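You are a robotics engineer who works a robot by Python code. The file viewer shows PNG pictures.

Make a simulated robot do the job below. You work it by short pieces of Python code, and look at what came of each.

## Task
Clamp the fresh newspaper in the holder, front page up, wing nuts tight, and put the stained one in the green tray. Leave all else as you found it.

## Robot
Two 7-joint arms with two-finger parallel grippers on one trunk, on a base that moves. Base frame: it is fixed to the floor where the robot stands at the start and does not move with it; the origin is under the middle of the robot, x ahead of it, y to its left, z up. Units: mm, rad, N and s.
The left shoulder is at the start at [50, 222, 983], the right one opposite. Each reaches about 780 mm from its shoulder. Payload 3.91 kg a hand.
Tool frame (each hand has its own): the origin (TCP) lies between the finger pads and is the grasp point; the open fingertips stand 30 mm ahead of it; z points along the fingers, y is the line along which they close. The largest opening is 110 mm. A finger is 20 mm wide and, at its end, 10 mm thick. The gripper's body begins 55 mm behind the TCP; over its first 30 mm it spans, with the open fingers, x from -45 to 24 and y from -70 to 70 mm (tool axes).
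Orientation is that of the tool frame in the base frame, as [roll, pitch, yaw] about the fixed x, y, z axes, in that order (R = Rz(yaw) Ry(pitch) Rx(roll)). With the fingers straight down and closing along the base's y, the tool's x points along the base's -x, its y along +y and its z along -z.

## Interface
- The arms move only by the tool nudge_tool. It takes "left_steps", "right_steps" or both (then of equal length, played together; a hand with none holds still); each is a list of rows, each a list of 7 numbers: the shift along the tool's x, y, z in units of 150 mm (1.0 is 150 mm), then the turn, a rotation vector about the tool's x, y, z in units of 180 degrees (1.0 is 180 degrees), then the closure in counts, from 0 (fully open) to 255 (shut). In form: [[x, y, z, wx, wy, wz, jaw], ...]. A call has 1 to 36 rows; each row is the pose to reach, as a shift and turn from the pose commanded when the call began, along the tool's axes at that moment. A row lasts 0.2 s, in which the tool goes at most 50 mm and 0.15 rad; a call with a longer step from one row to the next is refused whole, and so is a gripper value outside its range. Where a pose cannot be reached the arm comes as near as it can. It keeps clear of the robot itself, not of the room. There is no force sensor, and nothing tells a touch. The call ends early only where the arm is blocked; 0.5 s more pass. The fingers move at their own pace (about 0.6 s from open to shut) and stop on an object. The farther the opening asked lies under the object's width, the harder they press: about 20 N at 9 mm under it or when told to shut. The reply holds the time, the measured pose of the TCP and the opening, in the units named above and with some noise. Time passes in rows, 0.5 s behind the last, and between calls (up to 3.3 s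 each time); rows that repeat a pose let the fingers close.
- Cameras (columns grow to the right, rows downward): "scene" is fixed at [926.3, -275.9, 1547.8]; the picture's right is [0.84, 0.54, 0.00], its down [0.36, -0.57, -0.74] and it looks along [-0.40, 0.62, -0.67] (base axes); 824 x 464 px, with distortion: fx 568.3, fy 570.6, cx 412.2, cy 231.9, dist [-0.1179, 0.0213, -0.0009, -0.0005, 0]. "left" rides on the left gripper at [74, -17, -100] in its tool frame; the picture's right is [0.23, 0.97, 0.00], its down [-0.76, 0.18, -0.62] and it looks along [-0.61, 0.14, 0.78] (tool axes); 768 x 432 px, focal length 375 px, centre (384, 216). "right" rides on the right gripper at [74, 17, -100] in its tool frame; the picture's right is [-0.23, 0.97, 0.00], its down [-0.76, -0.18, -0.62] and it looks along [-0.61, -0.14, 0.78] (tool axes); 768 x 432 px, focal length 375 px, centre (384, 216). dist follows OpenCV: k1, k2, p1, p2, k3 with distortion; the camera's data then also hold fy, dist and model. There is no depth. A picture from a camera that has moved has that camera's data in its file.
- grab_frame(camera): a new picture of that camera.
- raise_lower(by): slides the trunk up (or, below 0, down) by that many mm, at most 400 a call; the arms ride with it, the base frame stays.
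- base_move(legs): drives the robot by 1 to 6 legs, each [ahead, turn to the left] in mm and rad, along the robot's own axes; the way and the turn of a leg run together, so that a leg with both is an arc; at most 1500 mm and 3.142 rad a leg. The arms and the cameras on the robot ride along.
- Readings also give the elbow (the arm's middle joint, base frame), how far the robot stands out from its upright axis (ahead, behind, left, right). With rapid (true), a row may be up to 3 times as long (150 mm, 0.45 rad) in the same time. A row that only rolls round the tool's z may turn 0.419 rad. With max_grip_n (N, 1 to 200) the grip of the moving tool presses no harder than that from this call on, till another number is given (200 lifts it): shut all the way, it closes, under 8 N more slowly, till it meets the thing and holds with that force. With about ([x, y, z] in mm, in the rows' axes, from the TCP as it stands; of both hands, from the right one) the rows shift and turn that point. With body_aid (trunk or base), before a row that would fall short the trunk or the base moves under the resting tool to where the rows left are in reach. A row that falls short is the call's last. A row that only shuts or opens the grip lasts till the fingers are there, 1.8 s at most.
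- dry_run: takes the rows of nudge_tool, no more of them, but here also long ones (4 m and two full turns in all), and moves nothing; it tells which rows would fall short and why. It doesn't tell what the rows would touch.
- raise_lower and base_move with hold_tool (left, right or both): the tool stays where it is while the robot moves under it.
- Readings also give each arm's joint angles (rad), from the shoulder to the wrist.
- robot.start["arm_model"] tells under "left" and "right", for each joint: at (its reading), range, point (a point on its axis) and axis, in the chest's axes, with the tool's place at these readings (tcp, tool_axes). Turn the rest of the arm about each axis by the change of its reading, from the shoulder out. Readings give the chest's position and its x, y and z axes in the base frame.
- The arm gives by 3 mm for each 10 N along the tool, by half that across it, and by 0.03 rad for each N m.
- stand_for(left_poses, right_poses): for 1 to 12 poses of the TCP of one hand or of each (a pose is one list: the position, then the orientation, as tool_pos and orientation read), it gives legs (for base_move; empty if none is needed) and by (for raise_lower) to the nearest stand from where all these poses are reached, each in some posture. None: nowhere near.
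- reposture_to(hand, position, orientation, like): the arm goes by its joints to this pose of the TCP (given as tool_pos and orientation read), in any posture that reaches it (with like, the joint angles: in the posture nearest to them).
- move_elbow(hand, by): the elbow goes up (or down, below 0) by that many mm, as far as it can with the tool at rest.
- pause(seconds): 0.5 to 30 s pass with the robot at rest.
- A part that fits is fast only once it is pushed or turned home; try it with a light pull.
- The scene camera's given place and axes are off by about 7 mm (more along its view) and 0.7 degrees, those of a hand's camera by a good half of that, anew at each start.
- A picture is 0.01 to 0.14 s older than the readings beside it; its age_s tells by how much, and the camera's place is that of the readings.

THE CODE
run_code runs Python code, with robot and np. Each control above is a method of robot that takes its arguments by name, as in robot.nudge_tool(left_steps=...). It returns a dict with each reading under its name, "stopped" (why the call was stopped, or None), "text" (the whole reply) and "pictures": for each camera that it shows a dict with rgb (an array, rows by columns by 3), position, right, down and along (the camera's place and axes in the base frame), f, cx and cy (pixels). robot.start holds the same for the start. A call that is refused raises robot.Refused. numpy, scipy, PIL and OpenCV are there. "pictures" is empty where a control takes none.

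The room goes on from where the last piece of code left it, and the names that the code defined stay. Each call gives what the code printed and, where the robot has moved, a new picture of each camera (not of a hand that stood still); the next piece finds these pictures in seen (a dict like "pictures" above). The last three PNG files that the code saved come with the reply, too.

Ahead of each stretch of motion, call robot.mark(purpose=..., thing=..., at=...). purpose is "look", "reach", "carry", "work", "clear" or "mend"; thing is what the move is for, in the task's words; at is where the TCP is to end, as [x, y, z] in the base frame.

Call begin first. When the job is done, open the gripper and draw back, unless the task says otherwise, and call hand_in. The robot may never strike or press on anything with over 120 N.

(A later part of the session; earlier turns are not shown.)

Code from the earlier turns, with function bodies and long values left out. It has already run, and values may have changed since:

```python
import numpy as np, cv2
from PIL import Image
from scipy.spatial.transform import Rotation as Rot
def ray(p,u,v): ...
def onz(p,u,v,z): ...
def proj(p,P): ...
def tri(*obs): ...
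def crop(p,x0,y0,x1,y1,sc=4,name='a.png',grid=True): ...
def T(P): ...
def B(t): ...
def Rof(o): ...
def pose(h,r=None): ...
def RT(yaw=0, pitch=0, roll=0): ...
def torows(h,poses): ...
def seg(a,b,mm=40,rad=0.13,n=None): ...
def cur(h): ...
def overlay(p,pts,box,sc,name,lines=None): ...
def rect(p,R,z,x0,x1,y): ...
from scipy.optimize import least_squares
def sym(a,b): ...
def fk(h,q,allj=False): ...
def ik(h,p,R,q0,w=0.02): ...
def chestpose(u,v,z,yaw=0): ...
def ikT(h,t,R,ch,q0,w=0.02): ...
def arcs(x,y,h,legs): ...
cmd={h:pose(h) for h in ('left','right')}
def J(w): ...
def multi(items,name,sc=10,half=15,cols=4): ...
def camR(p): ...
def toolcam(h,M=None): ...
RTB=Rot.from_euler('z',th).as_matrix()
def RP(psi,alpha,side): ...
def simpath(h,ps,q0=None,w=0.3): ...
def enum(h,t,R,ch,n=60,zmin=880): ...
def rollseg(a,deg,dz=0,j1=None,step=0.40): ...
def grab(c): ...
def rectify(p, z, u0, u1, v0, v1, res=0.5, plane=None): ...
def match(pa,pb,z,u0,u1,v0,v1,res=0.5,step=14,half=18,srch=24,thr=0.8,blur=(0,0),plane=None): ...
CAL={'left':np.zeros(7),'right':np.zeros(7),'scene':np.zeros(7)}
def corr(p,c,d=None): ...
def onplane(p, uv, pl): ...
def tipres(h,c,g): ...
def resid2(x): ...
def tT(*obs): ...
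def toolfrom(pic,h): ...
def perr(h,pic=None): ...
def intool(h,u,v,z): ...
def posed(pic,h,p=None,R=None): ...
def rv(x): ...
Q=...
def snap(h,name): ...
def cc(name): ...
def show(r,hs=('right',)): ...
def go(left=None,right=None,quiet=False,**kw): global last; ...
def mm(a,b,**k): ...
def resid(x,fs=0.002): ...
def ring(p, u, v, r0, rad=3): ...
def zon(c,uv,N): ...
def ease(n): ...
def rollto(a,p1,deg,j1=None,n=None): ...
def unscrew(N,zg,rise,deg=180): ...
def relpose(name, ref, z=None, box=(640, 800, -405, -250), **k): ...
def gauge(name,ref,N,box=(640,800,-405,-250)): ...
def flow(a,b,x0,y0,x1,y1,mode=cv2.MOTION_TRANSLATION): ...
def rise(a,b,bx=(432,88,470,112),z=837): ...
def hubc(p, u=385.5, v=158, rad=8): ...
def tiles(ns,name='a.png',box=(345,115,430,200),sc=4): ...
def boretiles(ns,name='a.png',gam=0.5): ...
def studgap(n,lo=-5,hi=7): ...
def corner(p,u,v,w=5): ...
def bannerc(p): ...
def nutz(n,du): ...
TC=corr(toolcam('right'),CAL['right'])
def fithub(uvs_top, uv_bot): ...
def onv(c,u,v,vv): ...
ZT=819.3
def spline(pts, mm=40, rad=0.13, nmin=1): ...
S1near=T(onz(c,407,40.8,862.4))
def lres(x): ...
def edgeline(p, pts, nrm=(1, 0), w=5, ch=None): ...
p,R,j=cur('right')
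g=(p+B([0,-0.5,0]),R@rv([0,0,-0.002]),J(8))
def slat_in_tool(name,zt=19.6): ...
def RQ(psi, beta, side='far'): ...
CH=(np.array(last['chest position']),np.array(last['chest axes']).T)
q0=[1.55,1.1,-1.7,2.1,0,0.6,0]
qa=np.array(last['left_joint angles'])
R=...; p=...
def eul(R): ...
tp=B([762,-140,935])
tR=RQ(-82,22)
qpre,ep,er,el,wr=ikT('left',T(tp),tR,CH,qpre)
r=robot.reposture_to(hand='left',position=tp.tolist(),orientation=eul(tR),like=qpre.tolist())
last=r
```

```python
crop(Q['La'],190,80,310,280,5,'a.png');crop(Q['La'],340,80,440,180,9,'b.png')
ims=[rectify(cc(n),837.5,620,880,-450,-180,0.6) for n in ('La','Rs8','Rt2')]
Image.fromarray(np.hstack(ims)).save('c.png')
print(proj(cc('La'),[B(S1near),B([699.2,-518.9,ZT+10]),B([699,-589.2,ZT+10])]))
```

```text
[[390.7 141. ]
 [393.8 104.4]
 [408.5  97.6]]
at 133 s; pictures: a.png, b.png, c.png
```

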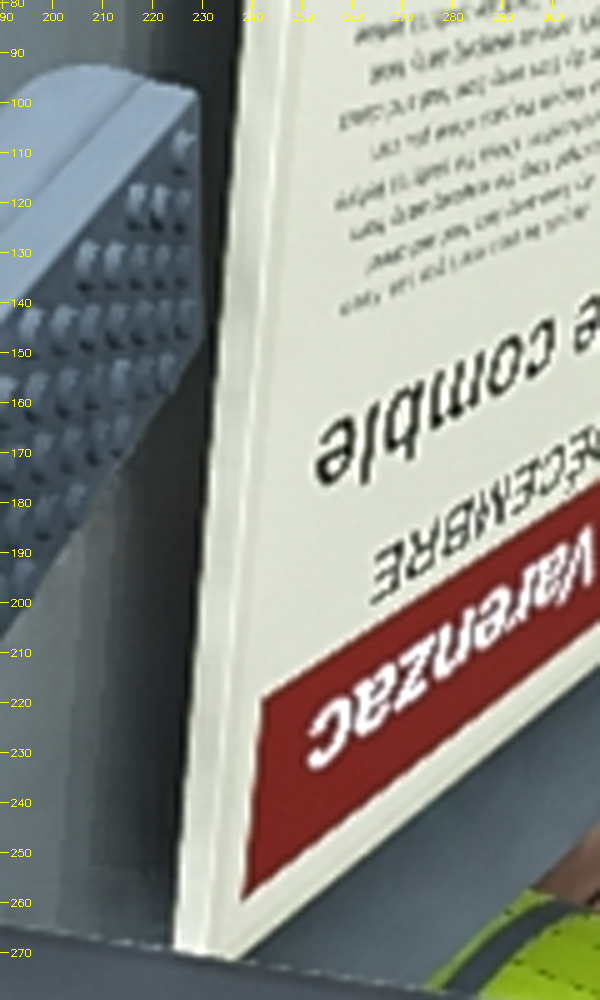

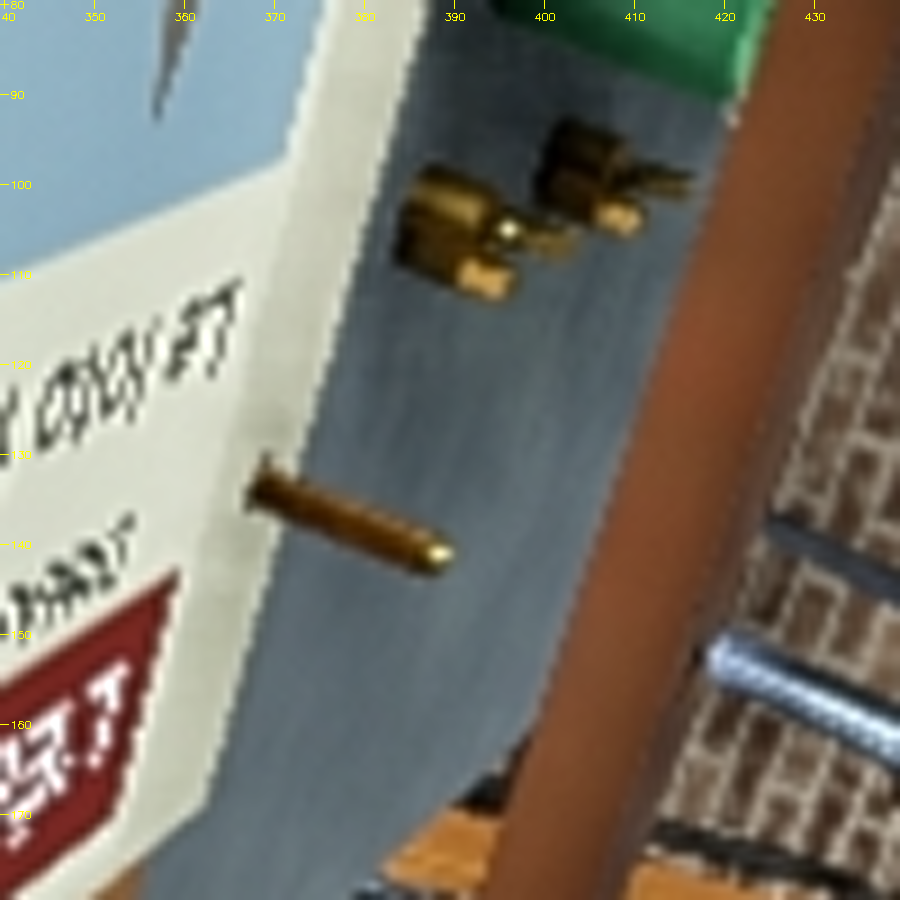

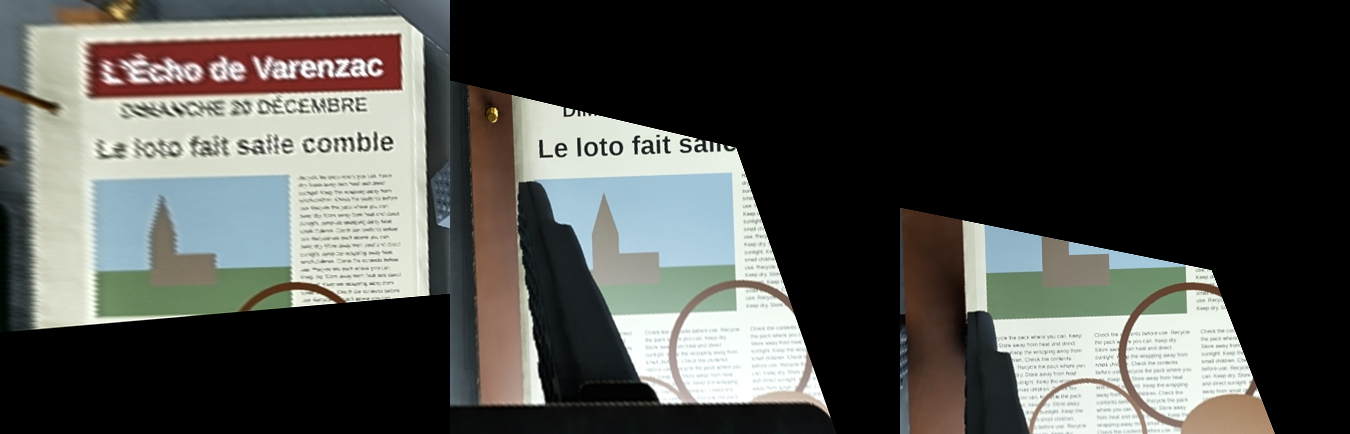

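```python
ZP=837.3
P3=[];UV=[]
for n in ('Rs8','Rt2'):
    M=match(cc(n),cc('La'),ZP,680,830,-400,-200,step=10,half=24,blur=(1.5,0),thr=0.75)
    d=np.array([m[2][2:4] for m in M]);med=np.median(d,0);M=[m for m,x in zip(M,d) if np.linalg.norm(x-med)<4];print(n,len(M),med)
    P3+=[onz(cc(n),*m[0],ZP) for m in M];UV+=[m[1] for m in M]
P3=np.array(P3);UV=np.array(UV)
PX=np.array([B(S1near),B([699.2,-518.9,ZT+10]),B([699,-589.2,ZT+10])]);UX=np.array([[389.5,141.5],[393.3,105.3],[407.5,98.5]])
def lres(x):
    c=np.r_[x[:6],0];C=corr(Q['La'],c,x[6:12])
    return np.r_[tipres('left',c,[9.9,.7,29.4]),x[:6]/[3,3,6,.006,.006,.006],x[6:]/[.6,.6,.6,.002,.002,.002],((proj(C,P3)-UV)/1.5).ravel(),((proj(C,PX)-UX)/0.7).ravel()]
ol=least_squares(lres,np.r_[CAL['left'][:6],np.zeros(6)],loss='soft_l1',x_scale='jac');print(np.round(ol.x,4).tolist(),ol.fun[:8],ol.fun[-6:],np.median(abs(ol.fun)))
CAL['left']=np.r_[ol.x[:6],0];C=corr(Q['La'],CAL['left'],ol.x[6:])
im=Q['La']['rgb'].astype(int)
for y in (40,100,160,220): print(y,[(x,im[y,x].sum()) for x in range(int(240-0.075*y),int(256-0.085*y))])
crop(Q['La'],220,0,280,130,8,'a.png')
```

```text
Rs8 29 [0.6 4.3]
Rt2 7 [-0.9  4.3]
[-0.8714, 0.4037, 9.0751, 0.0039, 0.0015, -0.0041, -0.2303, -0.4835, 0.9327, -0.0011, 0.0003, 0.0004] [ 0.1 -1.4 -0.3  1.   0.1 -0.4 -0.3  0.3] [-0.4  0.1 -1.3 -0.2 -0.6  0.1] 0.19714067330244706
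40 [(237, np.int64(132)), (238, np.int64(133)), (239, np.int64(128)), (240, np.int64(83)), (241, np.int64(236)), (242, np.int64(605)), (243, np.int64(658)), (244, np.int64(647)), (245, np.int64(637)), (246, np.int64(632)), (247, np.int64(640)), (248, np.int64(631)), (249, np.int64(643)), (250, np.int64(701)), (251, np.int64(692))]
100 [(232, np.int64(116)), (233, np.int64(119)), (234, np.int64(119)), (235, np.int64(109)), (236, np.int64(81)), (237, np.int64(321)), (238, np.int64(678)), (239, np.int64(663)), (240, np.int64(654)), (241, np.int64(653)), (242, np.int64(656)), (243, np.int64(651)), (244, np.int64(653)), (245, np.int64(695)), (246, np.int64(652))]
160 [(228, np.int64(124)), (229, np.int64(132)), (230, np.int64(125)), (231, np.int64(79)), (232, np.int64(236)), (233, np.int64(600)), (234, np.int64(623)), (235, np.int64(611)), (236, np.int64(614)), (237, np.int64(613)), (238, np.int64(624)), (239, np.int64(629)), (240, np.int64(713)), (241, np.int64(646))]
220 [(223, np.int64(112)), (224, np.int64(109)), (225, np.int64(102)), (226, np.int64(92)), (227, np.int64(112)), (228, np.int64(351)), (229, np.int64(631)), (230, np.int64(608)), (231, np.int64(622)), (232, np.int64(617)), (233, np.int64(618)), (234, np.int64(653)), (235, np.int64(682)), (236, np.int64(625))]
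at 133 s; pictures: a.png
```

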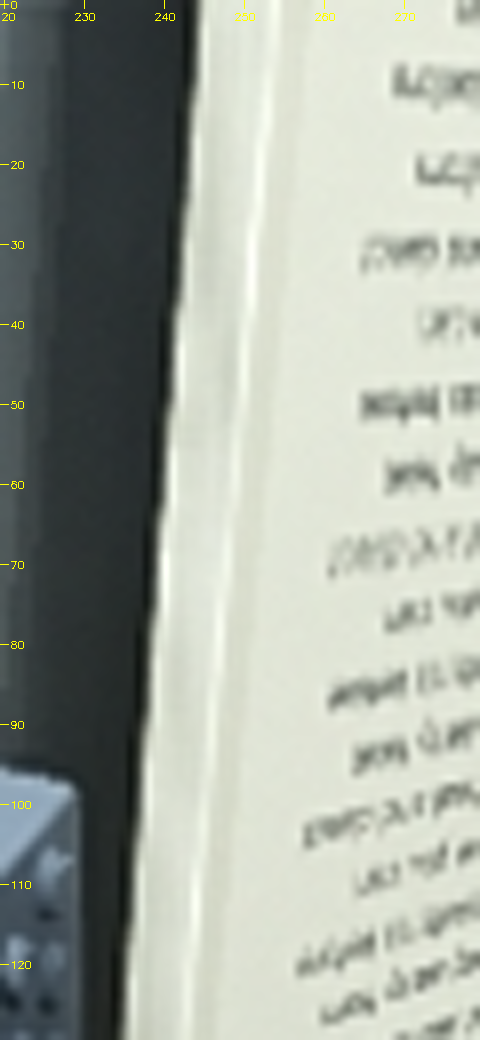

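```python
for (xb,xt,y) in ((241.3,250.5,40),(237.1,245.2,100),(232.3,240.1,160),(228,234.8,220)):
    Pt=T(onz(C,xt,y,ZP));Pb=onv(C,xb,y,Pt[1]);print(Pt,Pb)
print('near edge',[T(onz(C,*q,ZP)) for q in [(236,271),(310,213),(362,169)]])
c1=cc('R1');c2=cc('R2')
for z in (856,858,860):
    print(z,[T(onz(c,*q,z))[:2].round(0).tolist() for c,q in [(c1,(367,168)),(c1,(255,223)),(c2,(346,110)),(c2,(159,169))]])
Image.fromarray(np.hstack([rectify(cc(n),858,720,1130,-830,-480,0.8) for n in ('R2','Rt2','Rs8')])).save('a.png')
```

```text
[ 780.  -201.8  837.3] [ 778.4 -201.8  832.3]
[ 750.9 -202.5  837.3] [ 749.2 -202.5  832.6]
[ 716.4 -203.6  837.3] [ 714.3 -203.6  832.3]
[ 675.  -204.7  837.3] [ 672.7 -204.7  832.5]
near edge [array([ 628.3, -212.2,  837.3]), array([ 628.6, -315.2,  837.3]), array([ 634.7, -438.7,  837.3])]
856 [[741.0, -511.0], [745.0, -800.0], [1110.0, -507.0], [1113.0, -792.0]]
858 [[739.0, -509.0], [742.0, -796.0], [1108.0, -506.0], [1111.0, -789.0]]
860 [[736.0, -507.0], [739.0, -792.0], [1106.0, -505.0], [1108.0, -787.0]]
at 133 s; pictures: a.png
```

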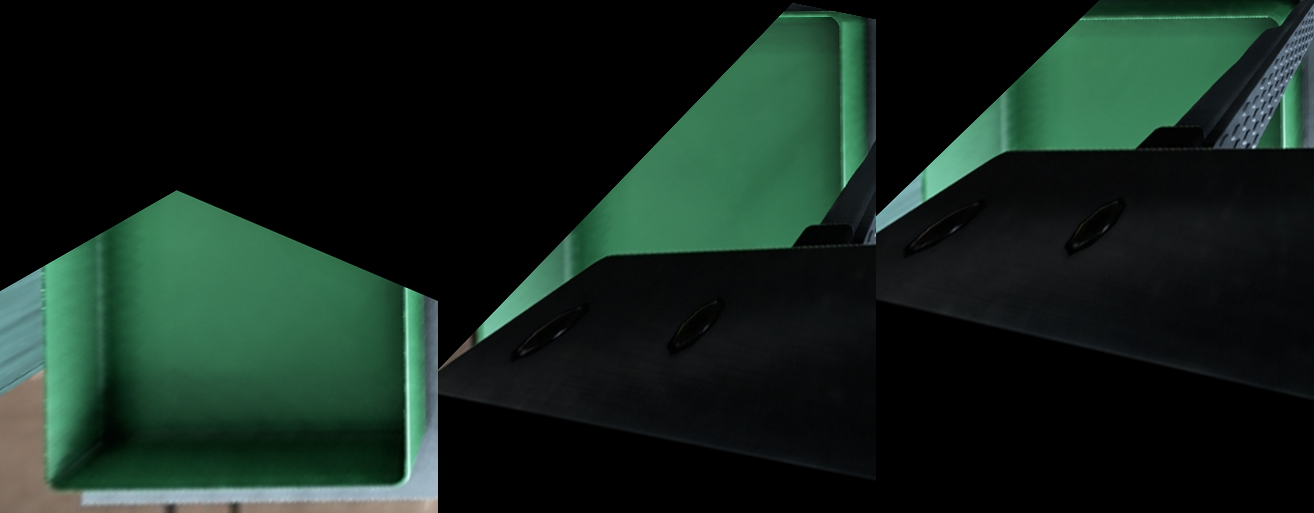

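```python
def onx(c,u,v,x):
    o,d=ray(c,u,v);return o+d*(x-o[0])/d[0]
print('finger profile',[onx(TC,*q,10).round(1).tolist() for q in [(498.3,105.5),(509,103.5),(530,104),(553,136.5),(577,137)]])
print('left',[onx(corr(toolcam('left'),CAL['left']),*q,10).round(1).tolist() for q in [(228.8,97.8),(205,93),(196,96),(166,126),(141,126)]])
TIP=np.array([0,-55.,29.5])
def tippose(t,R,w=110): return (B(t)-R@np.array([0,-w/2,29.5]),R,J(w))
PSI=-84;UG=765
a=tippose([UG,-195,830.6],RQ(PSI,18))
pl=spline([cur('left'),tippose([UG,-180,845],RQ(PSI,19)),a],mm=15)
p,R,j=cur('right')
pr=spline([cur('right'),(B([790,-470,985]),R,j),(B([775,-670,1010]),R,j)],mm=42)
print(len(pl),len(pr),T(a[0]))
print(robot.dry_run(right_steps=torows('right',pr))['text']);print(robot.dry_run(left_steps=torows('left',pl))['text'])
```

```text
finger profile [[10.0, 40.8, 29.4], [10.0, 44.2, 29.2], [10.0, 49.9, 25.6], [10.0, 49.4, 3.1], [10.0, 54.8, 0.4]]
left [[10.0, -55.6, 29.0], [10.0, -63.2, 28.7], [10.0, -64.7, 25.0], [10.0, -64.2, 2.7], [10.0, -69.5, 0.1]]
6 8 [ 763.8 -184.   892. ]
every row is in reach
every row is in reach
at 133 s; pictures: scene
```

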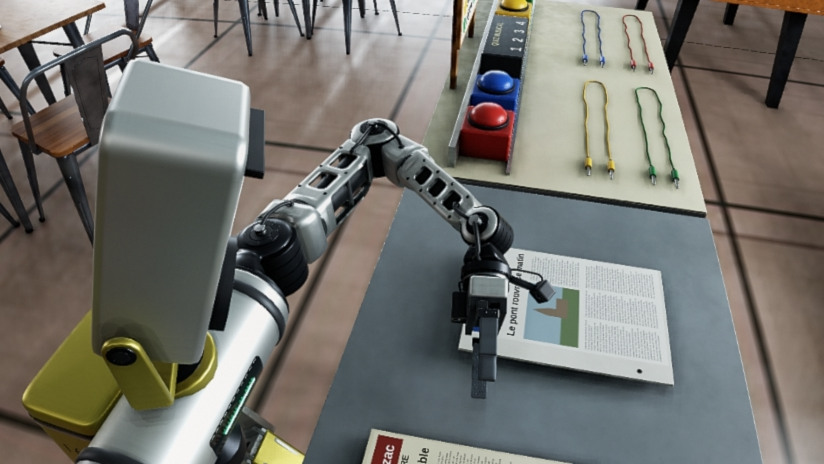

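```python
def tipnow(h='left'):
    p,R=pose(h);w=last[h+'_gripper_width'];return T(p+R@np.array([0,-w/2,29.5]))
a=tippose([UG,-195,830.6],RQ(PSI,14))
pl=spline([cur('left'),tippose([UG,-180,845],RQ(PSI,17)),a],mm=15,nmin=8)
robot.mark(purpose='reach',thing='stained newspaper',at=a[0].tolist())
r=go(left=pl,right=pr);snap('left','Lb');snap('right','Rp');print('tip',tipnow())
crop(Q['Lb'],180,40,300,200,6,'a.png')
```

```text
t 135.3 None left T [ 763.  -179.2  890.6] err [-0.4  0.6 -0.5] rot [0.004, 0.0, -0.003] w 109.7 q [1.464, 1.309, -1.627, 2.176, -0.394, 0.571, 0.182] elb [549.3 214.7 970.9]
t 135.3 None right T [ 775.  -671.8 1013. ] err [-0.  -1.8  3. ] rot [0.002, 0.002, 0.0] w 23.2 q [2.285, 1.141, -1.766, 1.604, -1.246, 2.014, -2.693] elb [ 537.3 -771.  1074.4]
tip [ 764.5 -194.2  830.2]
at 135 s; pictures: scene, right, left, a.png
```

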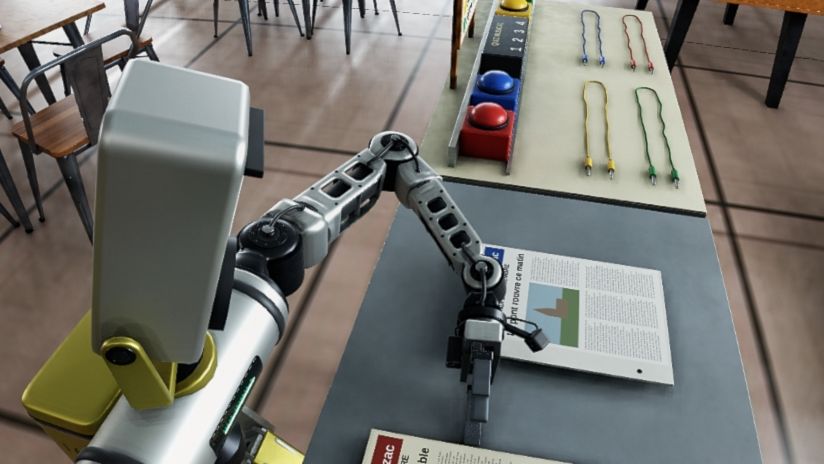

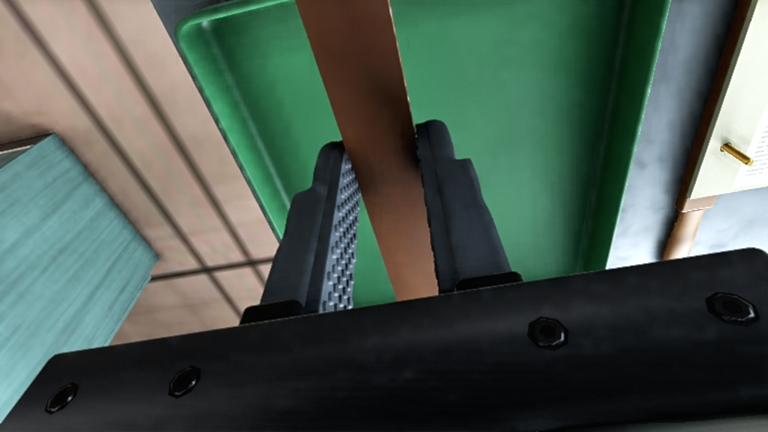

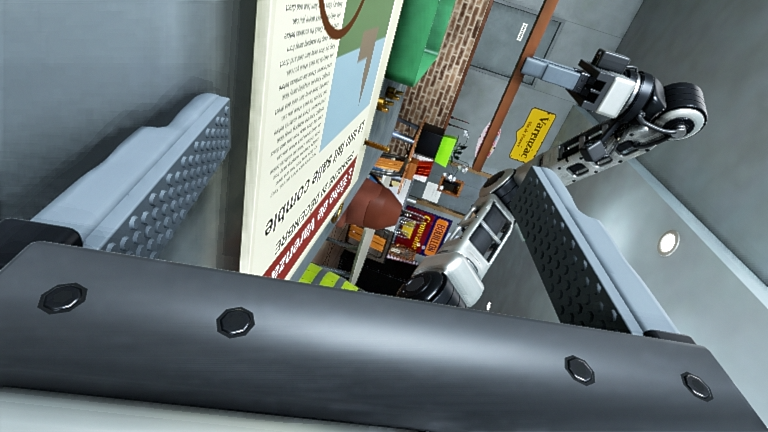

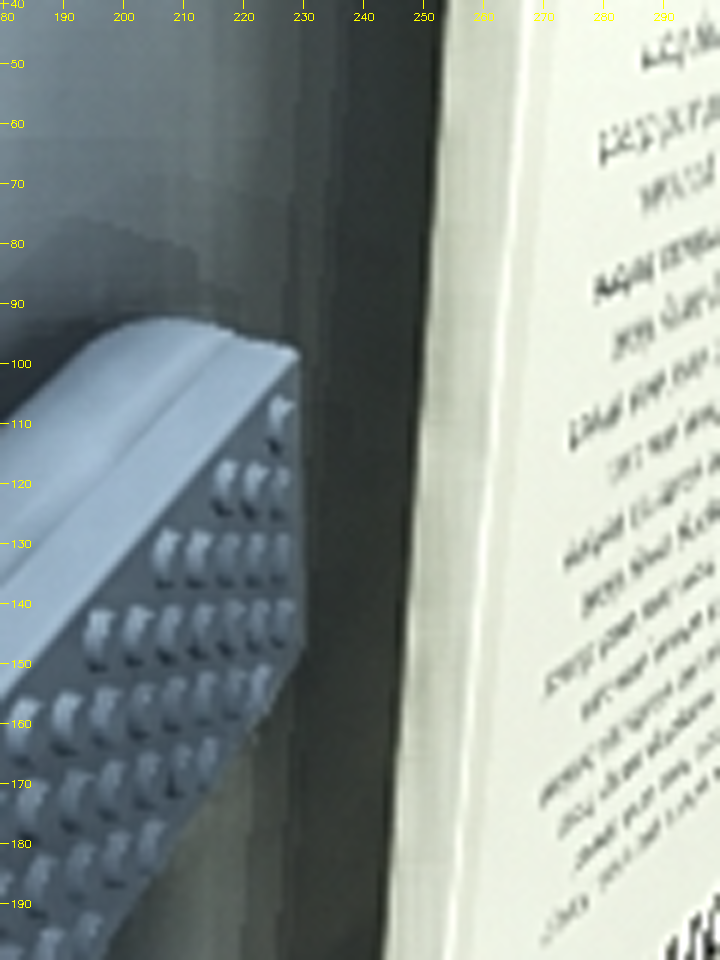

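```python
c=cc('Lb');print([onv(c,*q,-202.3) for q in [(249.6,105),(246.7,150),(262.5,105)]],tT((c,249.6,105),(C,237.1,100))[0])
a=tippose([UG+2,-215,830.6],RQ(PSI,14))
r=go(left=seg(cur('left'),a,mm=5));snap('left','Lc');print('tip',tipnow())
c=cc('Lc');print(proj(c,[B([775,-202,832.3]),B([755,-202.5,832.3]),B(S1near)]))
crop(Q['Lc'],170,40,290,200,6,'a.png')
```

```text
[array([ 770.4, -202.3,  831.9]), array([ 752.4, -202.3,  832.1]), array([ 772. , -202.3,  836.8])] [ 750.1 -226.4  817.3]
t 136.9 None left T [ 766.  -200.6  889.7] err [ 0.6 -0.8 -1.4] rot [0.001, 0.002, -0.002] w 109.8 q [1.527, 1.244, -1.691, 2.182, -0.394, 0.499, 0.199] elb [570.9 208.9 977.8]
tip [ 767.5 -215.8  829.3]
[[217.3 116.8]
 [216.5 172.5]
 [384.2 160.8]]
at 137 s; pictures: scene, left, a.png
```

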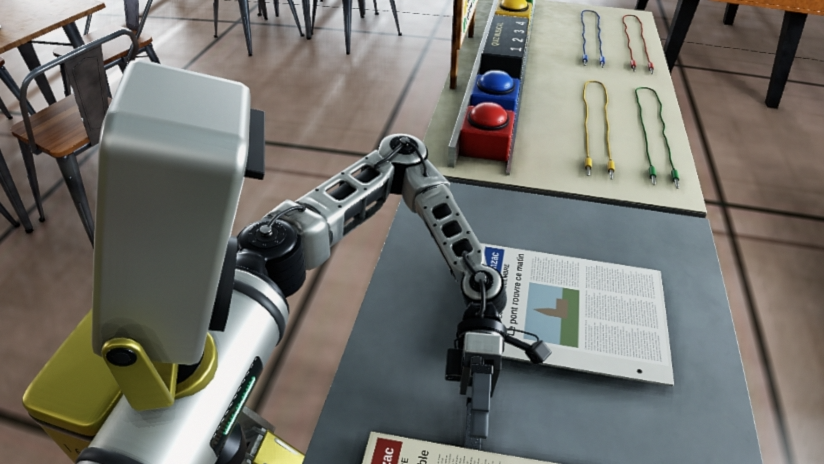

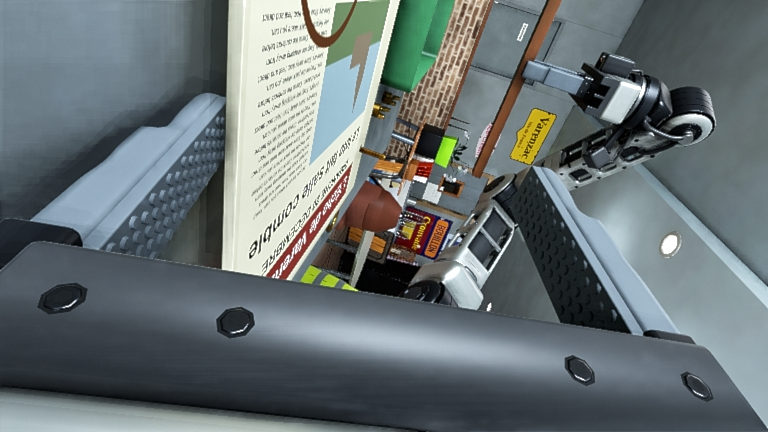

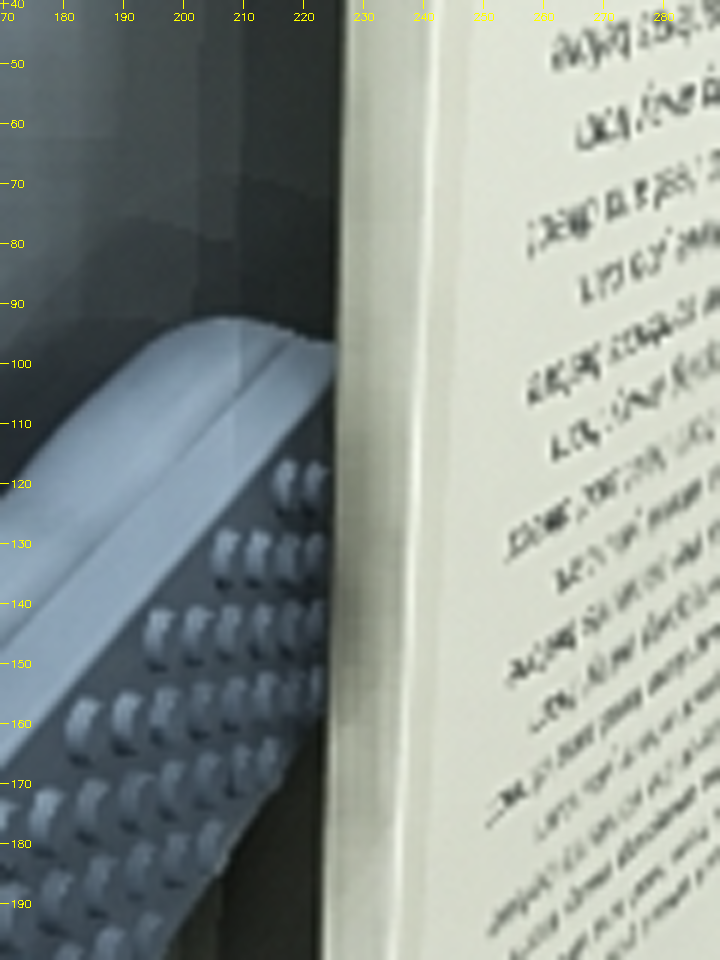

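```python
c=cc('Lc')
print('edge',[T(onz(c,*q,832.0)) for q in [(226.8,50),(225.3,117),(224,172),(222,260)]])
TL=corr(toolcam('left'),CAL['left'])
def ony(c,u,v,y):
    o,d=ray(c,u,v);return o+d*(y-o[1])/d[1]
print('edge on pad',ony(TL,225.7,101,-55),ony(TL,224.2,157,-55))
crop(Q['Lc'],340,120,420,200,10,'a.png');crop(Q['Lb'],340,110,420,190,10,'b.png')
g=grab('right');print('far stud flow',flow(Q['Rp'],g,715,135,758,172),'tray',flow(Q['Rp'],g,170,10,230,80))
print(T(onz(cc('Rp'),749,162,862.4)))
```

```text
edge [array([ 794.4, -206.2,  832. ]), array([ 773.6, -206.9,  832. ]), array([ 752.9, -207.6,  832. ]), array([ 710.7, -208.9,  832. ])]
edge on pad [ 11. -55.  24.] [ -8.5 -55.   21.1]
far stud flow [-3.64, 1.46, 0.99] tray [-0.45, -0.35, 1.0]
[ 901.1 -421.3  862.4]
at 137 s; pictures: a.png, b.png
```

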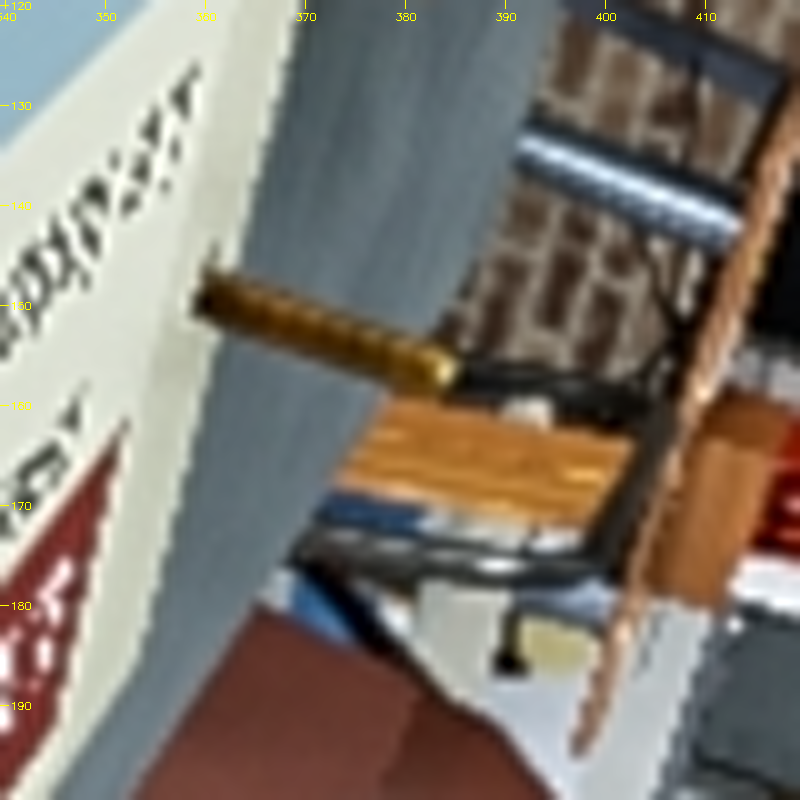

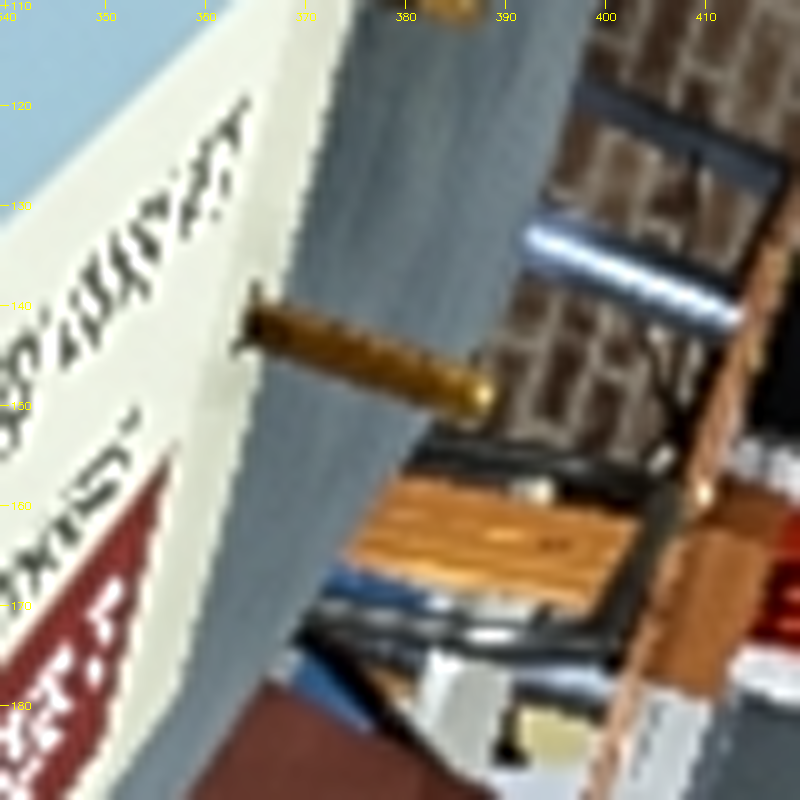

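```python
def ptpose(t,R,loc,w): return (B(t)-R@np.array(loc,float),R,J(w))
p,R,j=cur('left');CP=T(p+R@np.array([0,-55,22.5]));print(CP)
ps=[ptpose(CP+[0,-0.8*t,14*t],RQ(PSI,14-10.5*t),[0,-55,22.5],110) for t in (0.2,0.45,0.7,0.9,1)]
robot.mark(purpose='work',thing='stained newspaper',at=ps[-1][0].tolist())
r=go(left=ps);snap('left','Ld');print('tip',tipnow())
def edge_on_pad(n,y=-55):
    g=Q[n]['rgb'].astype(float).mean(2);out=[]
    for row in (110,130,150):
        pr=g[row,150:260];d=np.diff(np.log(pr+20));x=150+np.argmax(d*(pr[1:]>120))+.5;out.append(ony(TL,x,row,y).round(1).tolist())
    return out
print(edge_on_pad('Ld'))
crop(Q['Ld'],150,40,290,200,6,'a.png')
```

```text
[ 766.3 -208.2  832.3]
t 138.1 None left T [ 763.2 -189.5  902.3] err [-1.1  0.6 -0.3] rot [-0.001, 0.002, 0.003] w 109.9 q [1.293, 1.286, -1.513, 2.162, -0.089, 0.552, -0.15] elb [554.8 217.6 956.2]
tip [ 766.2 -215.4  845.7]
[[8.9, -55.0, 21.7], [2.0, -55.0, 21.1], [-5.4, -55.0, 20.6]]
at 138 s; pictures: scene, left, a.png
```

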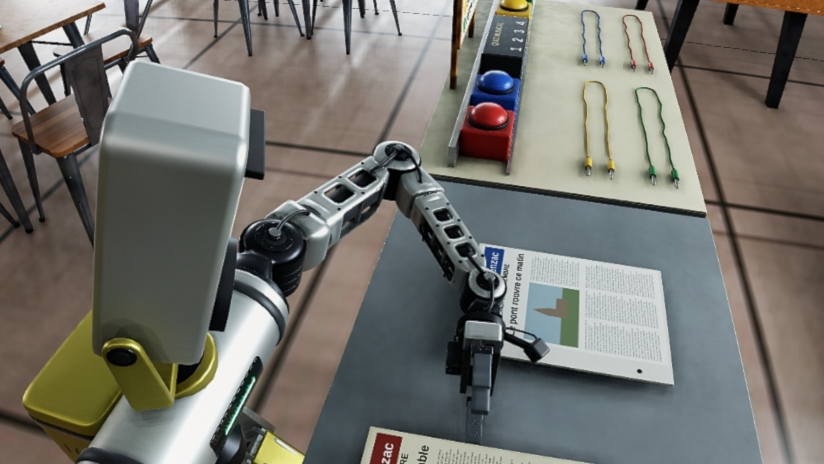

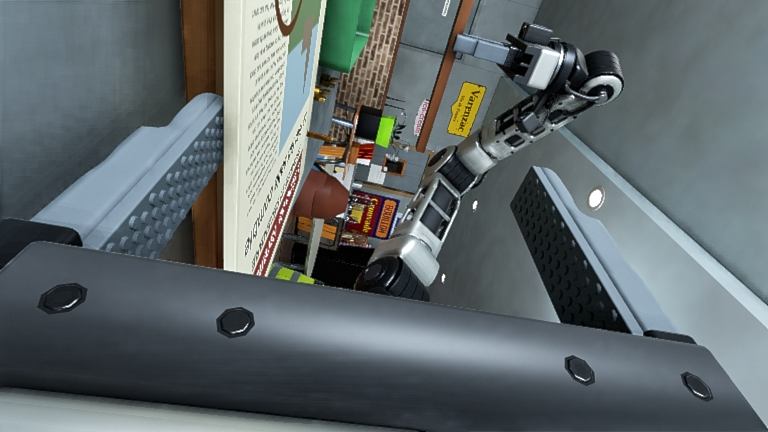

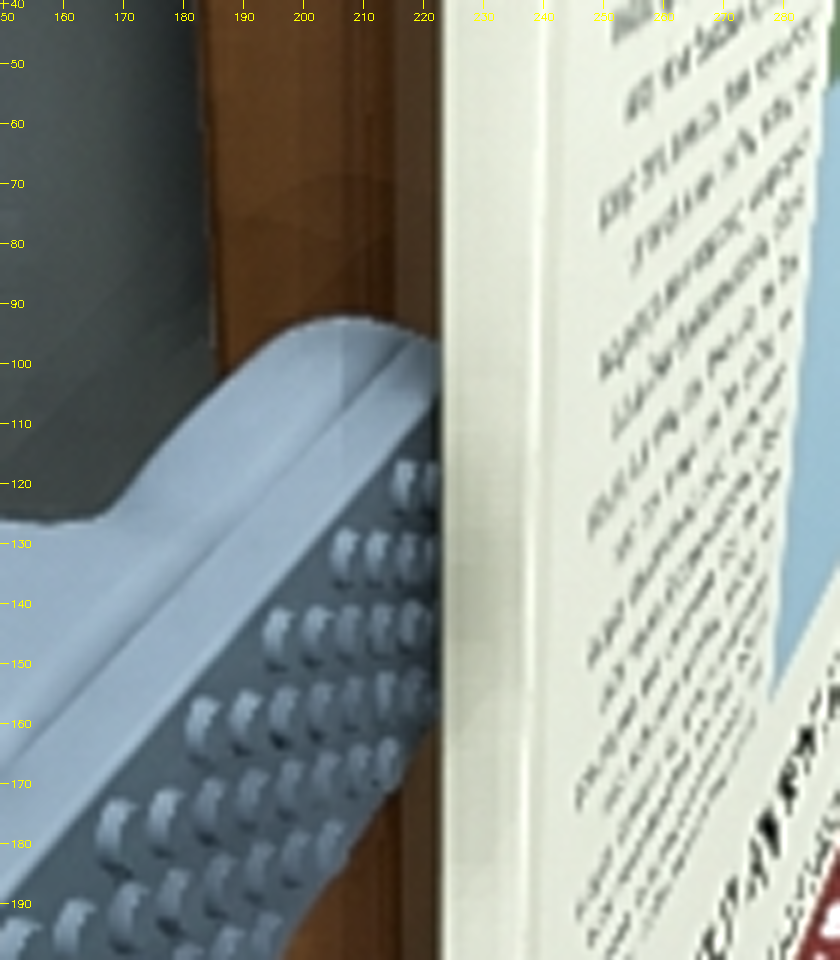

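```python
c=cc('Ld');Pb=T(onz(c,185,90,ZT));print('rail foot',Pb,'top',onv(c,215,90,Pb[1]),T(onz(c,195,262,ZT)))
p,R,j=cur('left')
r=go(left=[(p+R@[0,0,20],R,j)]);snap('left','Le');print('tip',tipnow(),edge_on_pad('Le'))
g=grab('right');print('far stud flow',flow(Q['Rp'],g,715,135,758,172))
crop(Q['Le'],150,40,290,200,6,'a.png')
```

```text
rail foot [ 766.8 -236.8  819.3] top [ 769.7 -236.8  831. ] [ 674.8 -240.2  819.3]
t 138.7 None left T [ 764.5 -208.8  900.8] err [-1.9  1.1 -0.5] rot [0.001, 0.002, 0.003] w 109.9 q [1.295, 1.23, -1.518, 2.173, -0.105, 0.487, -0.138] elb [567.2 203.8 950.1]
tip [ 767.5 -234.6  844.1] [[14.2, -55.0, 9.3], [7.8, -55.0, 9.2], [-18.4, -55.0, 44.1]]
Traceback (most recent call last):
  File "code60", line 5, in <module>
    g=grab('right');print('far stud flow',flow(Q['Rp'],g,715,135,758,172))
                                          ~~~~^^^^^^^^^^^^^^^^^^^^^^^^^^^
  File "code26", line 5, in flow
    cc_,W=cv2.findTransformECC(A[y0:y1,x0:x1],Bm,W,mode,(3,100,1e-6),None,3)
          ~~~~~~~~~~~~~~~~~~~~^^^^^^^^^^^^^^^^^^^^^^^^^^^^^^^^^^^^^^^^^^^^^^
cv2.error: OpenCV(4.12.0) /io/opencv/modules/video/src/ecc.cpp:589: error: (-7:Iterations do not converge) The algorithm stopped before its convergence. The correlation is going to be minimized. Images may be uncorrelated or non-overlapped in function 'findTransformECC'
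at 139 s; pictures: scene, left
```

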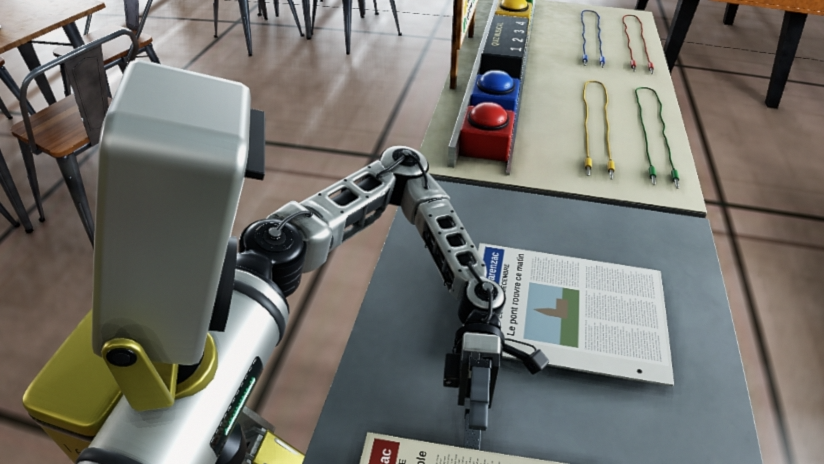

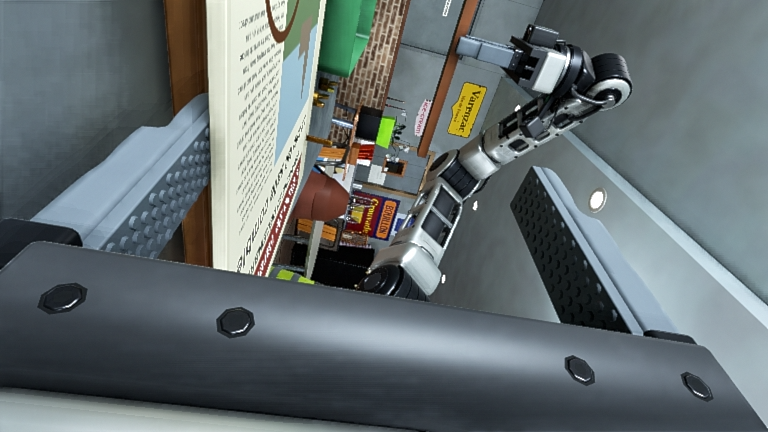

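```python
c=cc('Le');print('rail foot',T(onz(c,171,90,ZT)),T(onz(c,184,258,ZT)))
rows=[10,50,90,130,170,210,250]
e=edgeline(Q['Le'],[np.array([205.5+0.031*y,y]) for y in rows],w=4)
p,R=pose('left');zE=(p+R@[0,-55,8.5])[2];E=np.array([T(onz(c,*q,zE)) for q in e]);print(E);fe=np.polyfit(E[:,0],E[:,1],1);print(np.degrees(fe[0]),np.polyval(fe,766))
print([ony(TL,*q,-55).round(1).tolist() for q in e])
snap('right','Rp2');crop(Q['Rp2'],660,100,768,260,6,'a.png');crop(Q['Rp'],660,100,768,260,6,'b.png')
```

```text
rail foot [ 771.6 -242.6  819.3] [ 690.5 -245.4  819.3]
[[ 805.5 -212.1  845.4]
 [ 795.9 -212.6  845.4]
 [ 785.2 -213.   845.4]
 [ 773.1 -213.6  845.4]
 [ 759.4 -214.1  845.4]
 [ 743.7 -214.7  845.4]
 [ 725.6 -215.4  845.4]]
2.385732120091383 -213.79692847403615
[[40.2, -55.0, 11.2], [30.6, -55.0, 10.7], [19.9, -55.0, 9.9], [7.8, -55.0, 9.2], [-5.9, -55.0, 8.2], [-21.5, -55.0, 7.1], [-39.4, -55.0, 5.8]]
at 139 s; pictures: a.png, b.png
```

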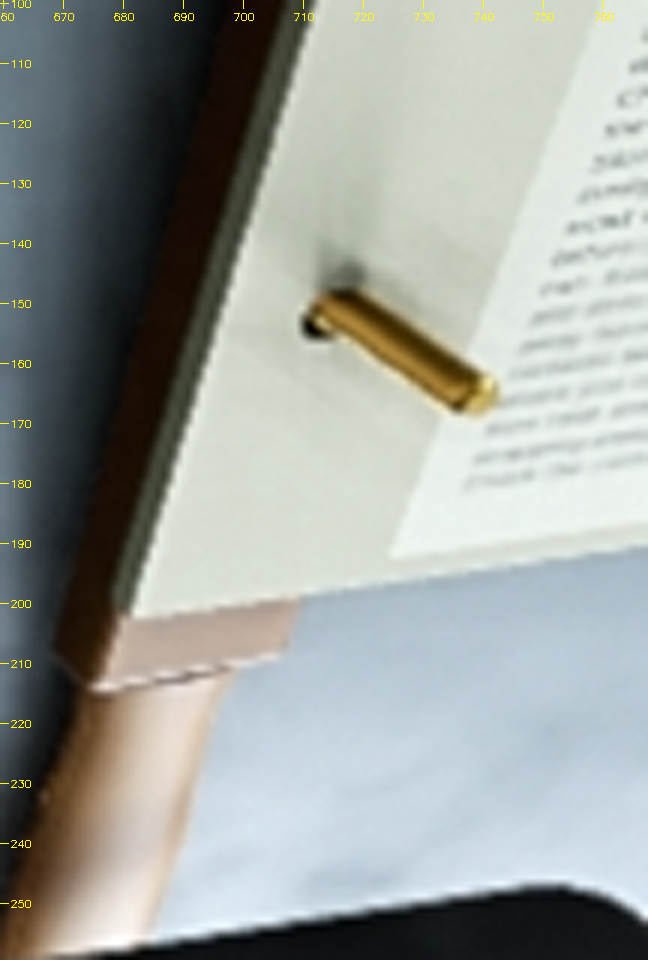

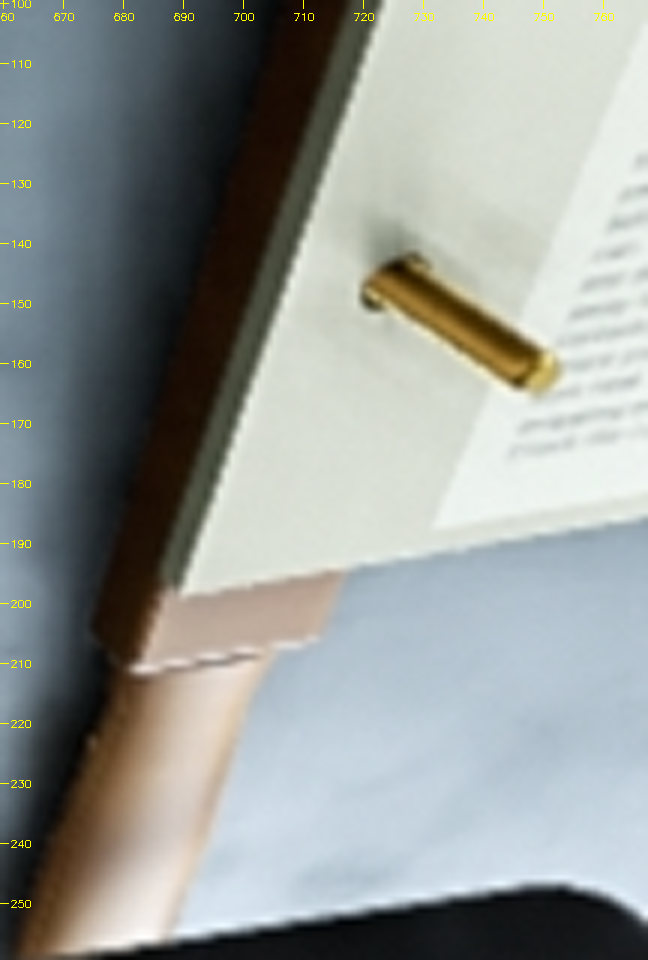

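```python
def about(axis_pt,axis_dir,deg,P,R):
    Rr=Rot.from_rotvec(np.radians(deg)*axis_dir/np.linalg.norm(axis_dir)).as_matrix();return axis_pt+Rr@(P-axis_pt),Rr@R
yawP=2.3;ax=B([np.cos(np.radians(yawP)),np.sin(np.radians(yawP)),0]);nrm=B([-np.sin(np.radians(yawP)),np.cos(np.radians(yawP)),0])
p,R,j=cur('left');CPb=p+R@[0,-55,8.5]
piv=CPb-232.7*nrm;piv[2]=831.8;a0=np.degrees(np.arctan2(CPb[2]-831.8,232.7));print('tilt now',a0,T(piv))
ps=[];ts=ease(8);ws=110-(110-11)*ts
for t,w,wj in zip(ts,ws,np.r_[110,ws[:-1]]):
    c_,R_=about(piv,ax,t*(11.5-a0),CPb,R);ps.append((c_-R_@[0,-w/2,8.5],R_,J(wj)))
fin=(c_-R_@[0,-2.5,8.5],R_,J(10));ps+=[fin,(fin[0],fin[1],255)]
print(T(fin[0]),'body low',min((fin[0]+R_@np.array(k))[2] for k in [(24,-61,-55),(-24,-61,-55)]))
r=go(left=ps);snap('left','Lf');snap('right','Rp3');crop(Q['Rp3'],660,100,768,260,6,'a.png')
```

```text
tilt now 3.474149231353104 [ 776.3 -447.5  831.8]
[ 766.2 -211.5  882.4] body low 833.4102199220147
t 141.4 None left T [ 766.6 -210.8  882.2] err [ 0.4  0.6 -0.2] rot [-0.003, 0.0, 0.002] w 4.3 q [1.443, 1.21, -1.662, 2.175, -0.312, 0.454, 0.063] elb [578.7 204.6 965. ]
at 141 s; pictures: scene, left, a.png
```

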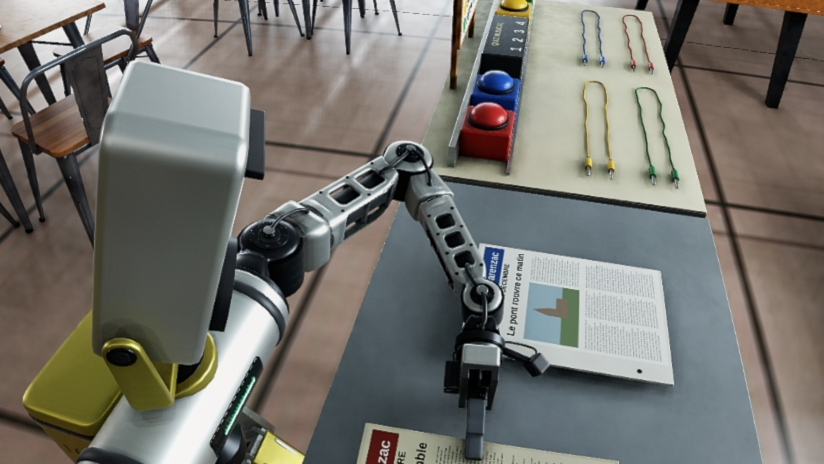

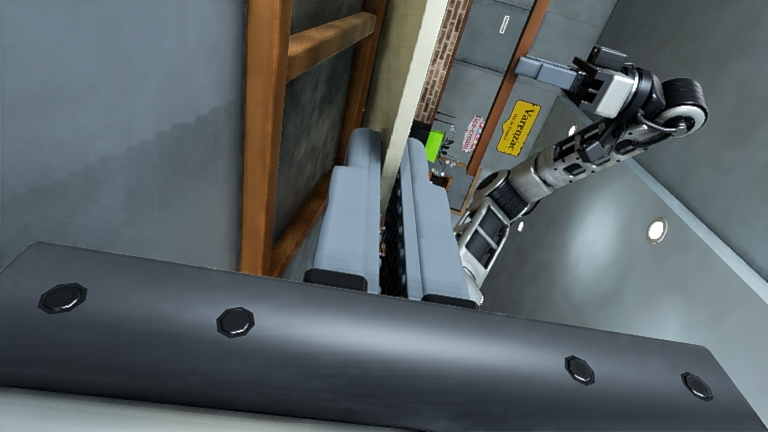

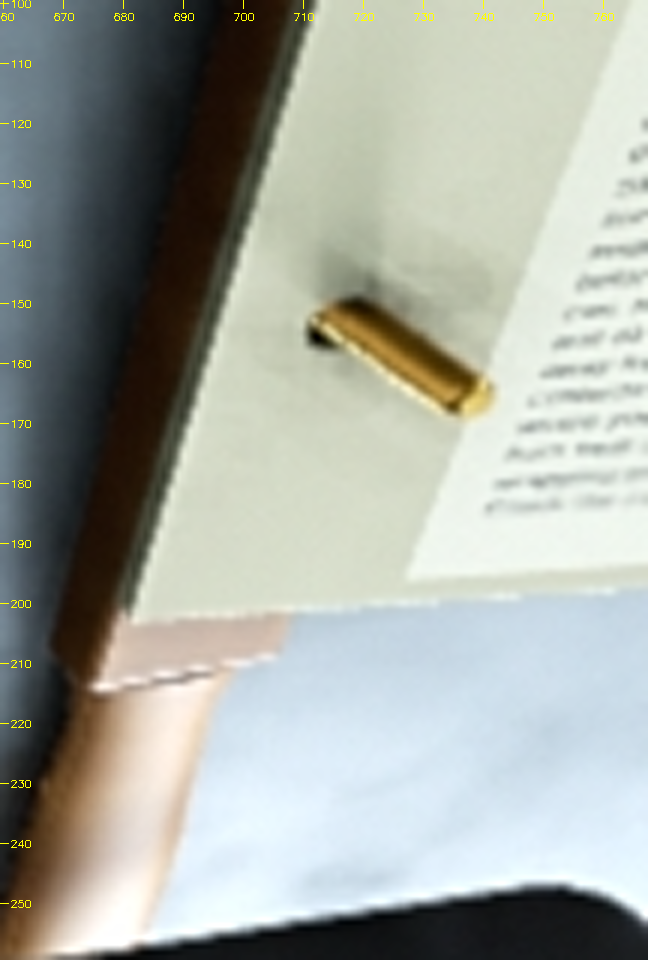

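```python
p,R,j=cur('left');HL=piv+12*nrm+np.array([0,0,5.0])
ps=[]
for t in ease(8):
    p_,R_=about(HL,ax,-7.0*t,p,R);ps.append((p_+[0,0,55*t],R_,255))
robot.mark(purpose='carry',thing='stained newspaper',at=B([892,-540,890]).tolist())
r=go(left=ps);snap('left','Lg');snap('right','Rp4');Image.fromarray(Q['Rp4']['rgb']).save('a.png')
```

```text
t 143.6 None left T [ 766.8 -206.6  909.9] err [0.7 1.  0.1] rot [-0.003, 0.001, 0.001] w 4.3 q [1.337, 1.234, -1.524, 2.175, -0.14, 0.49, -0.068] elb [569.5 206.2 955.8]
at 144 s; pictures: scene, left, a.png
```

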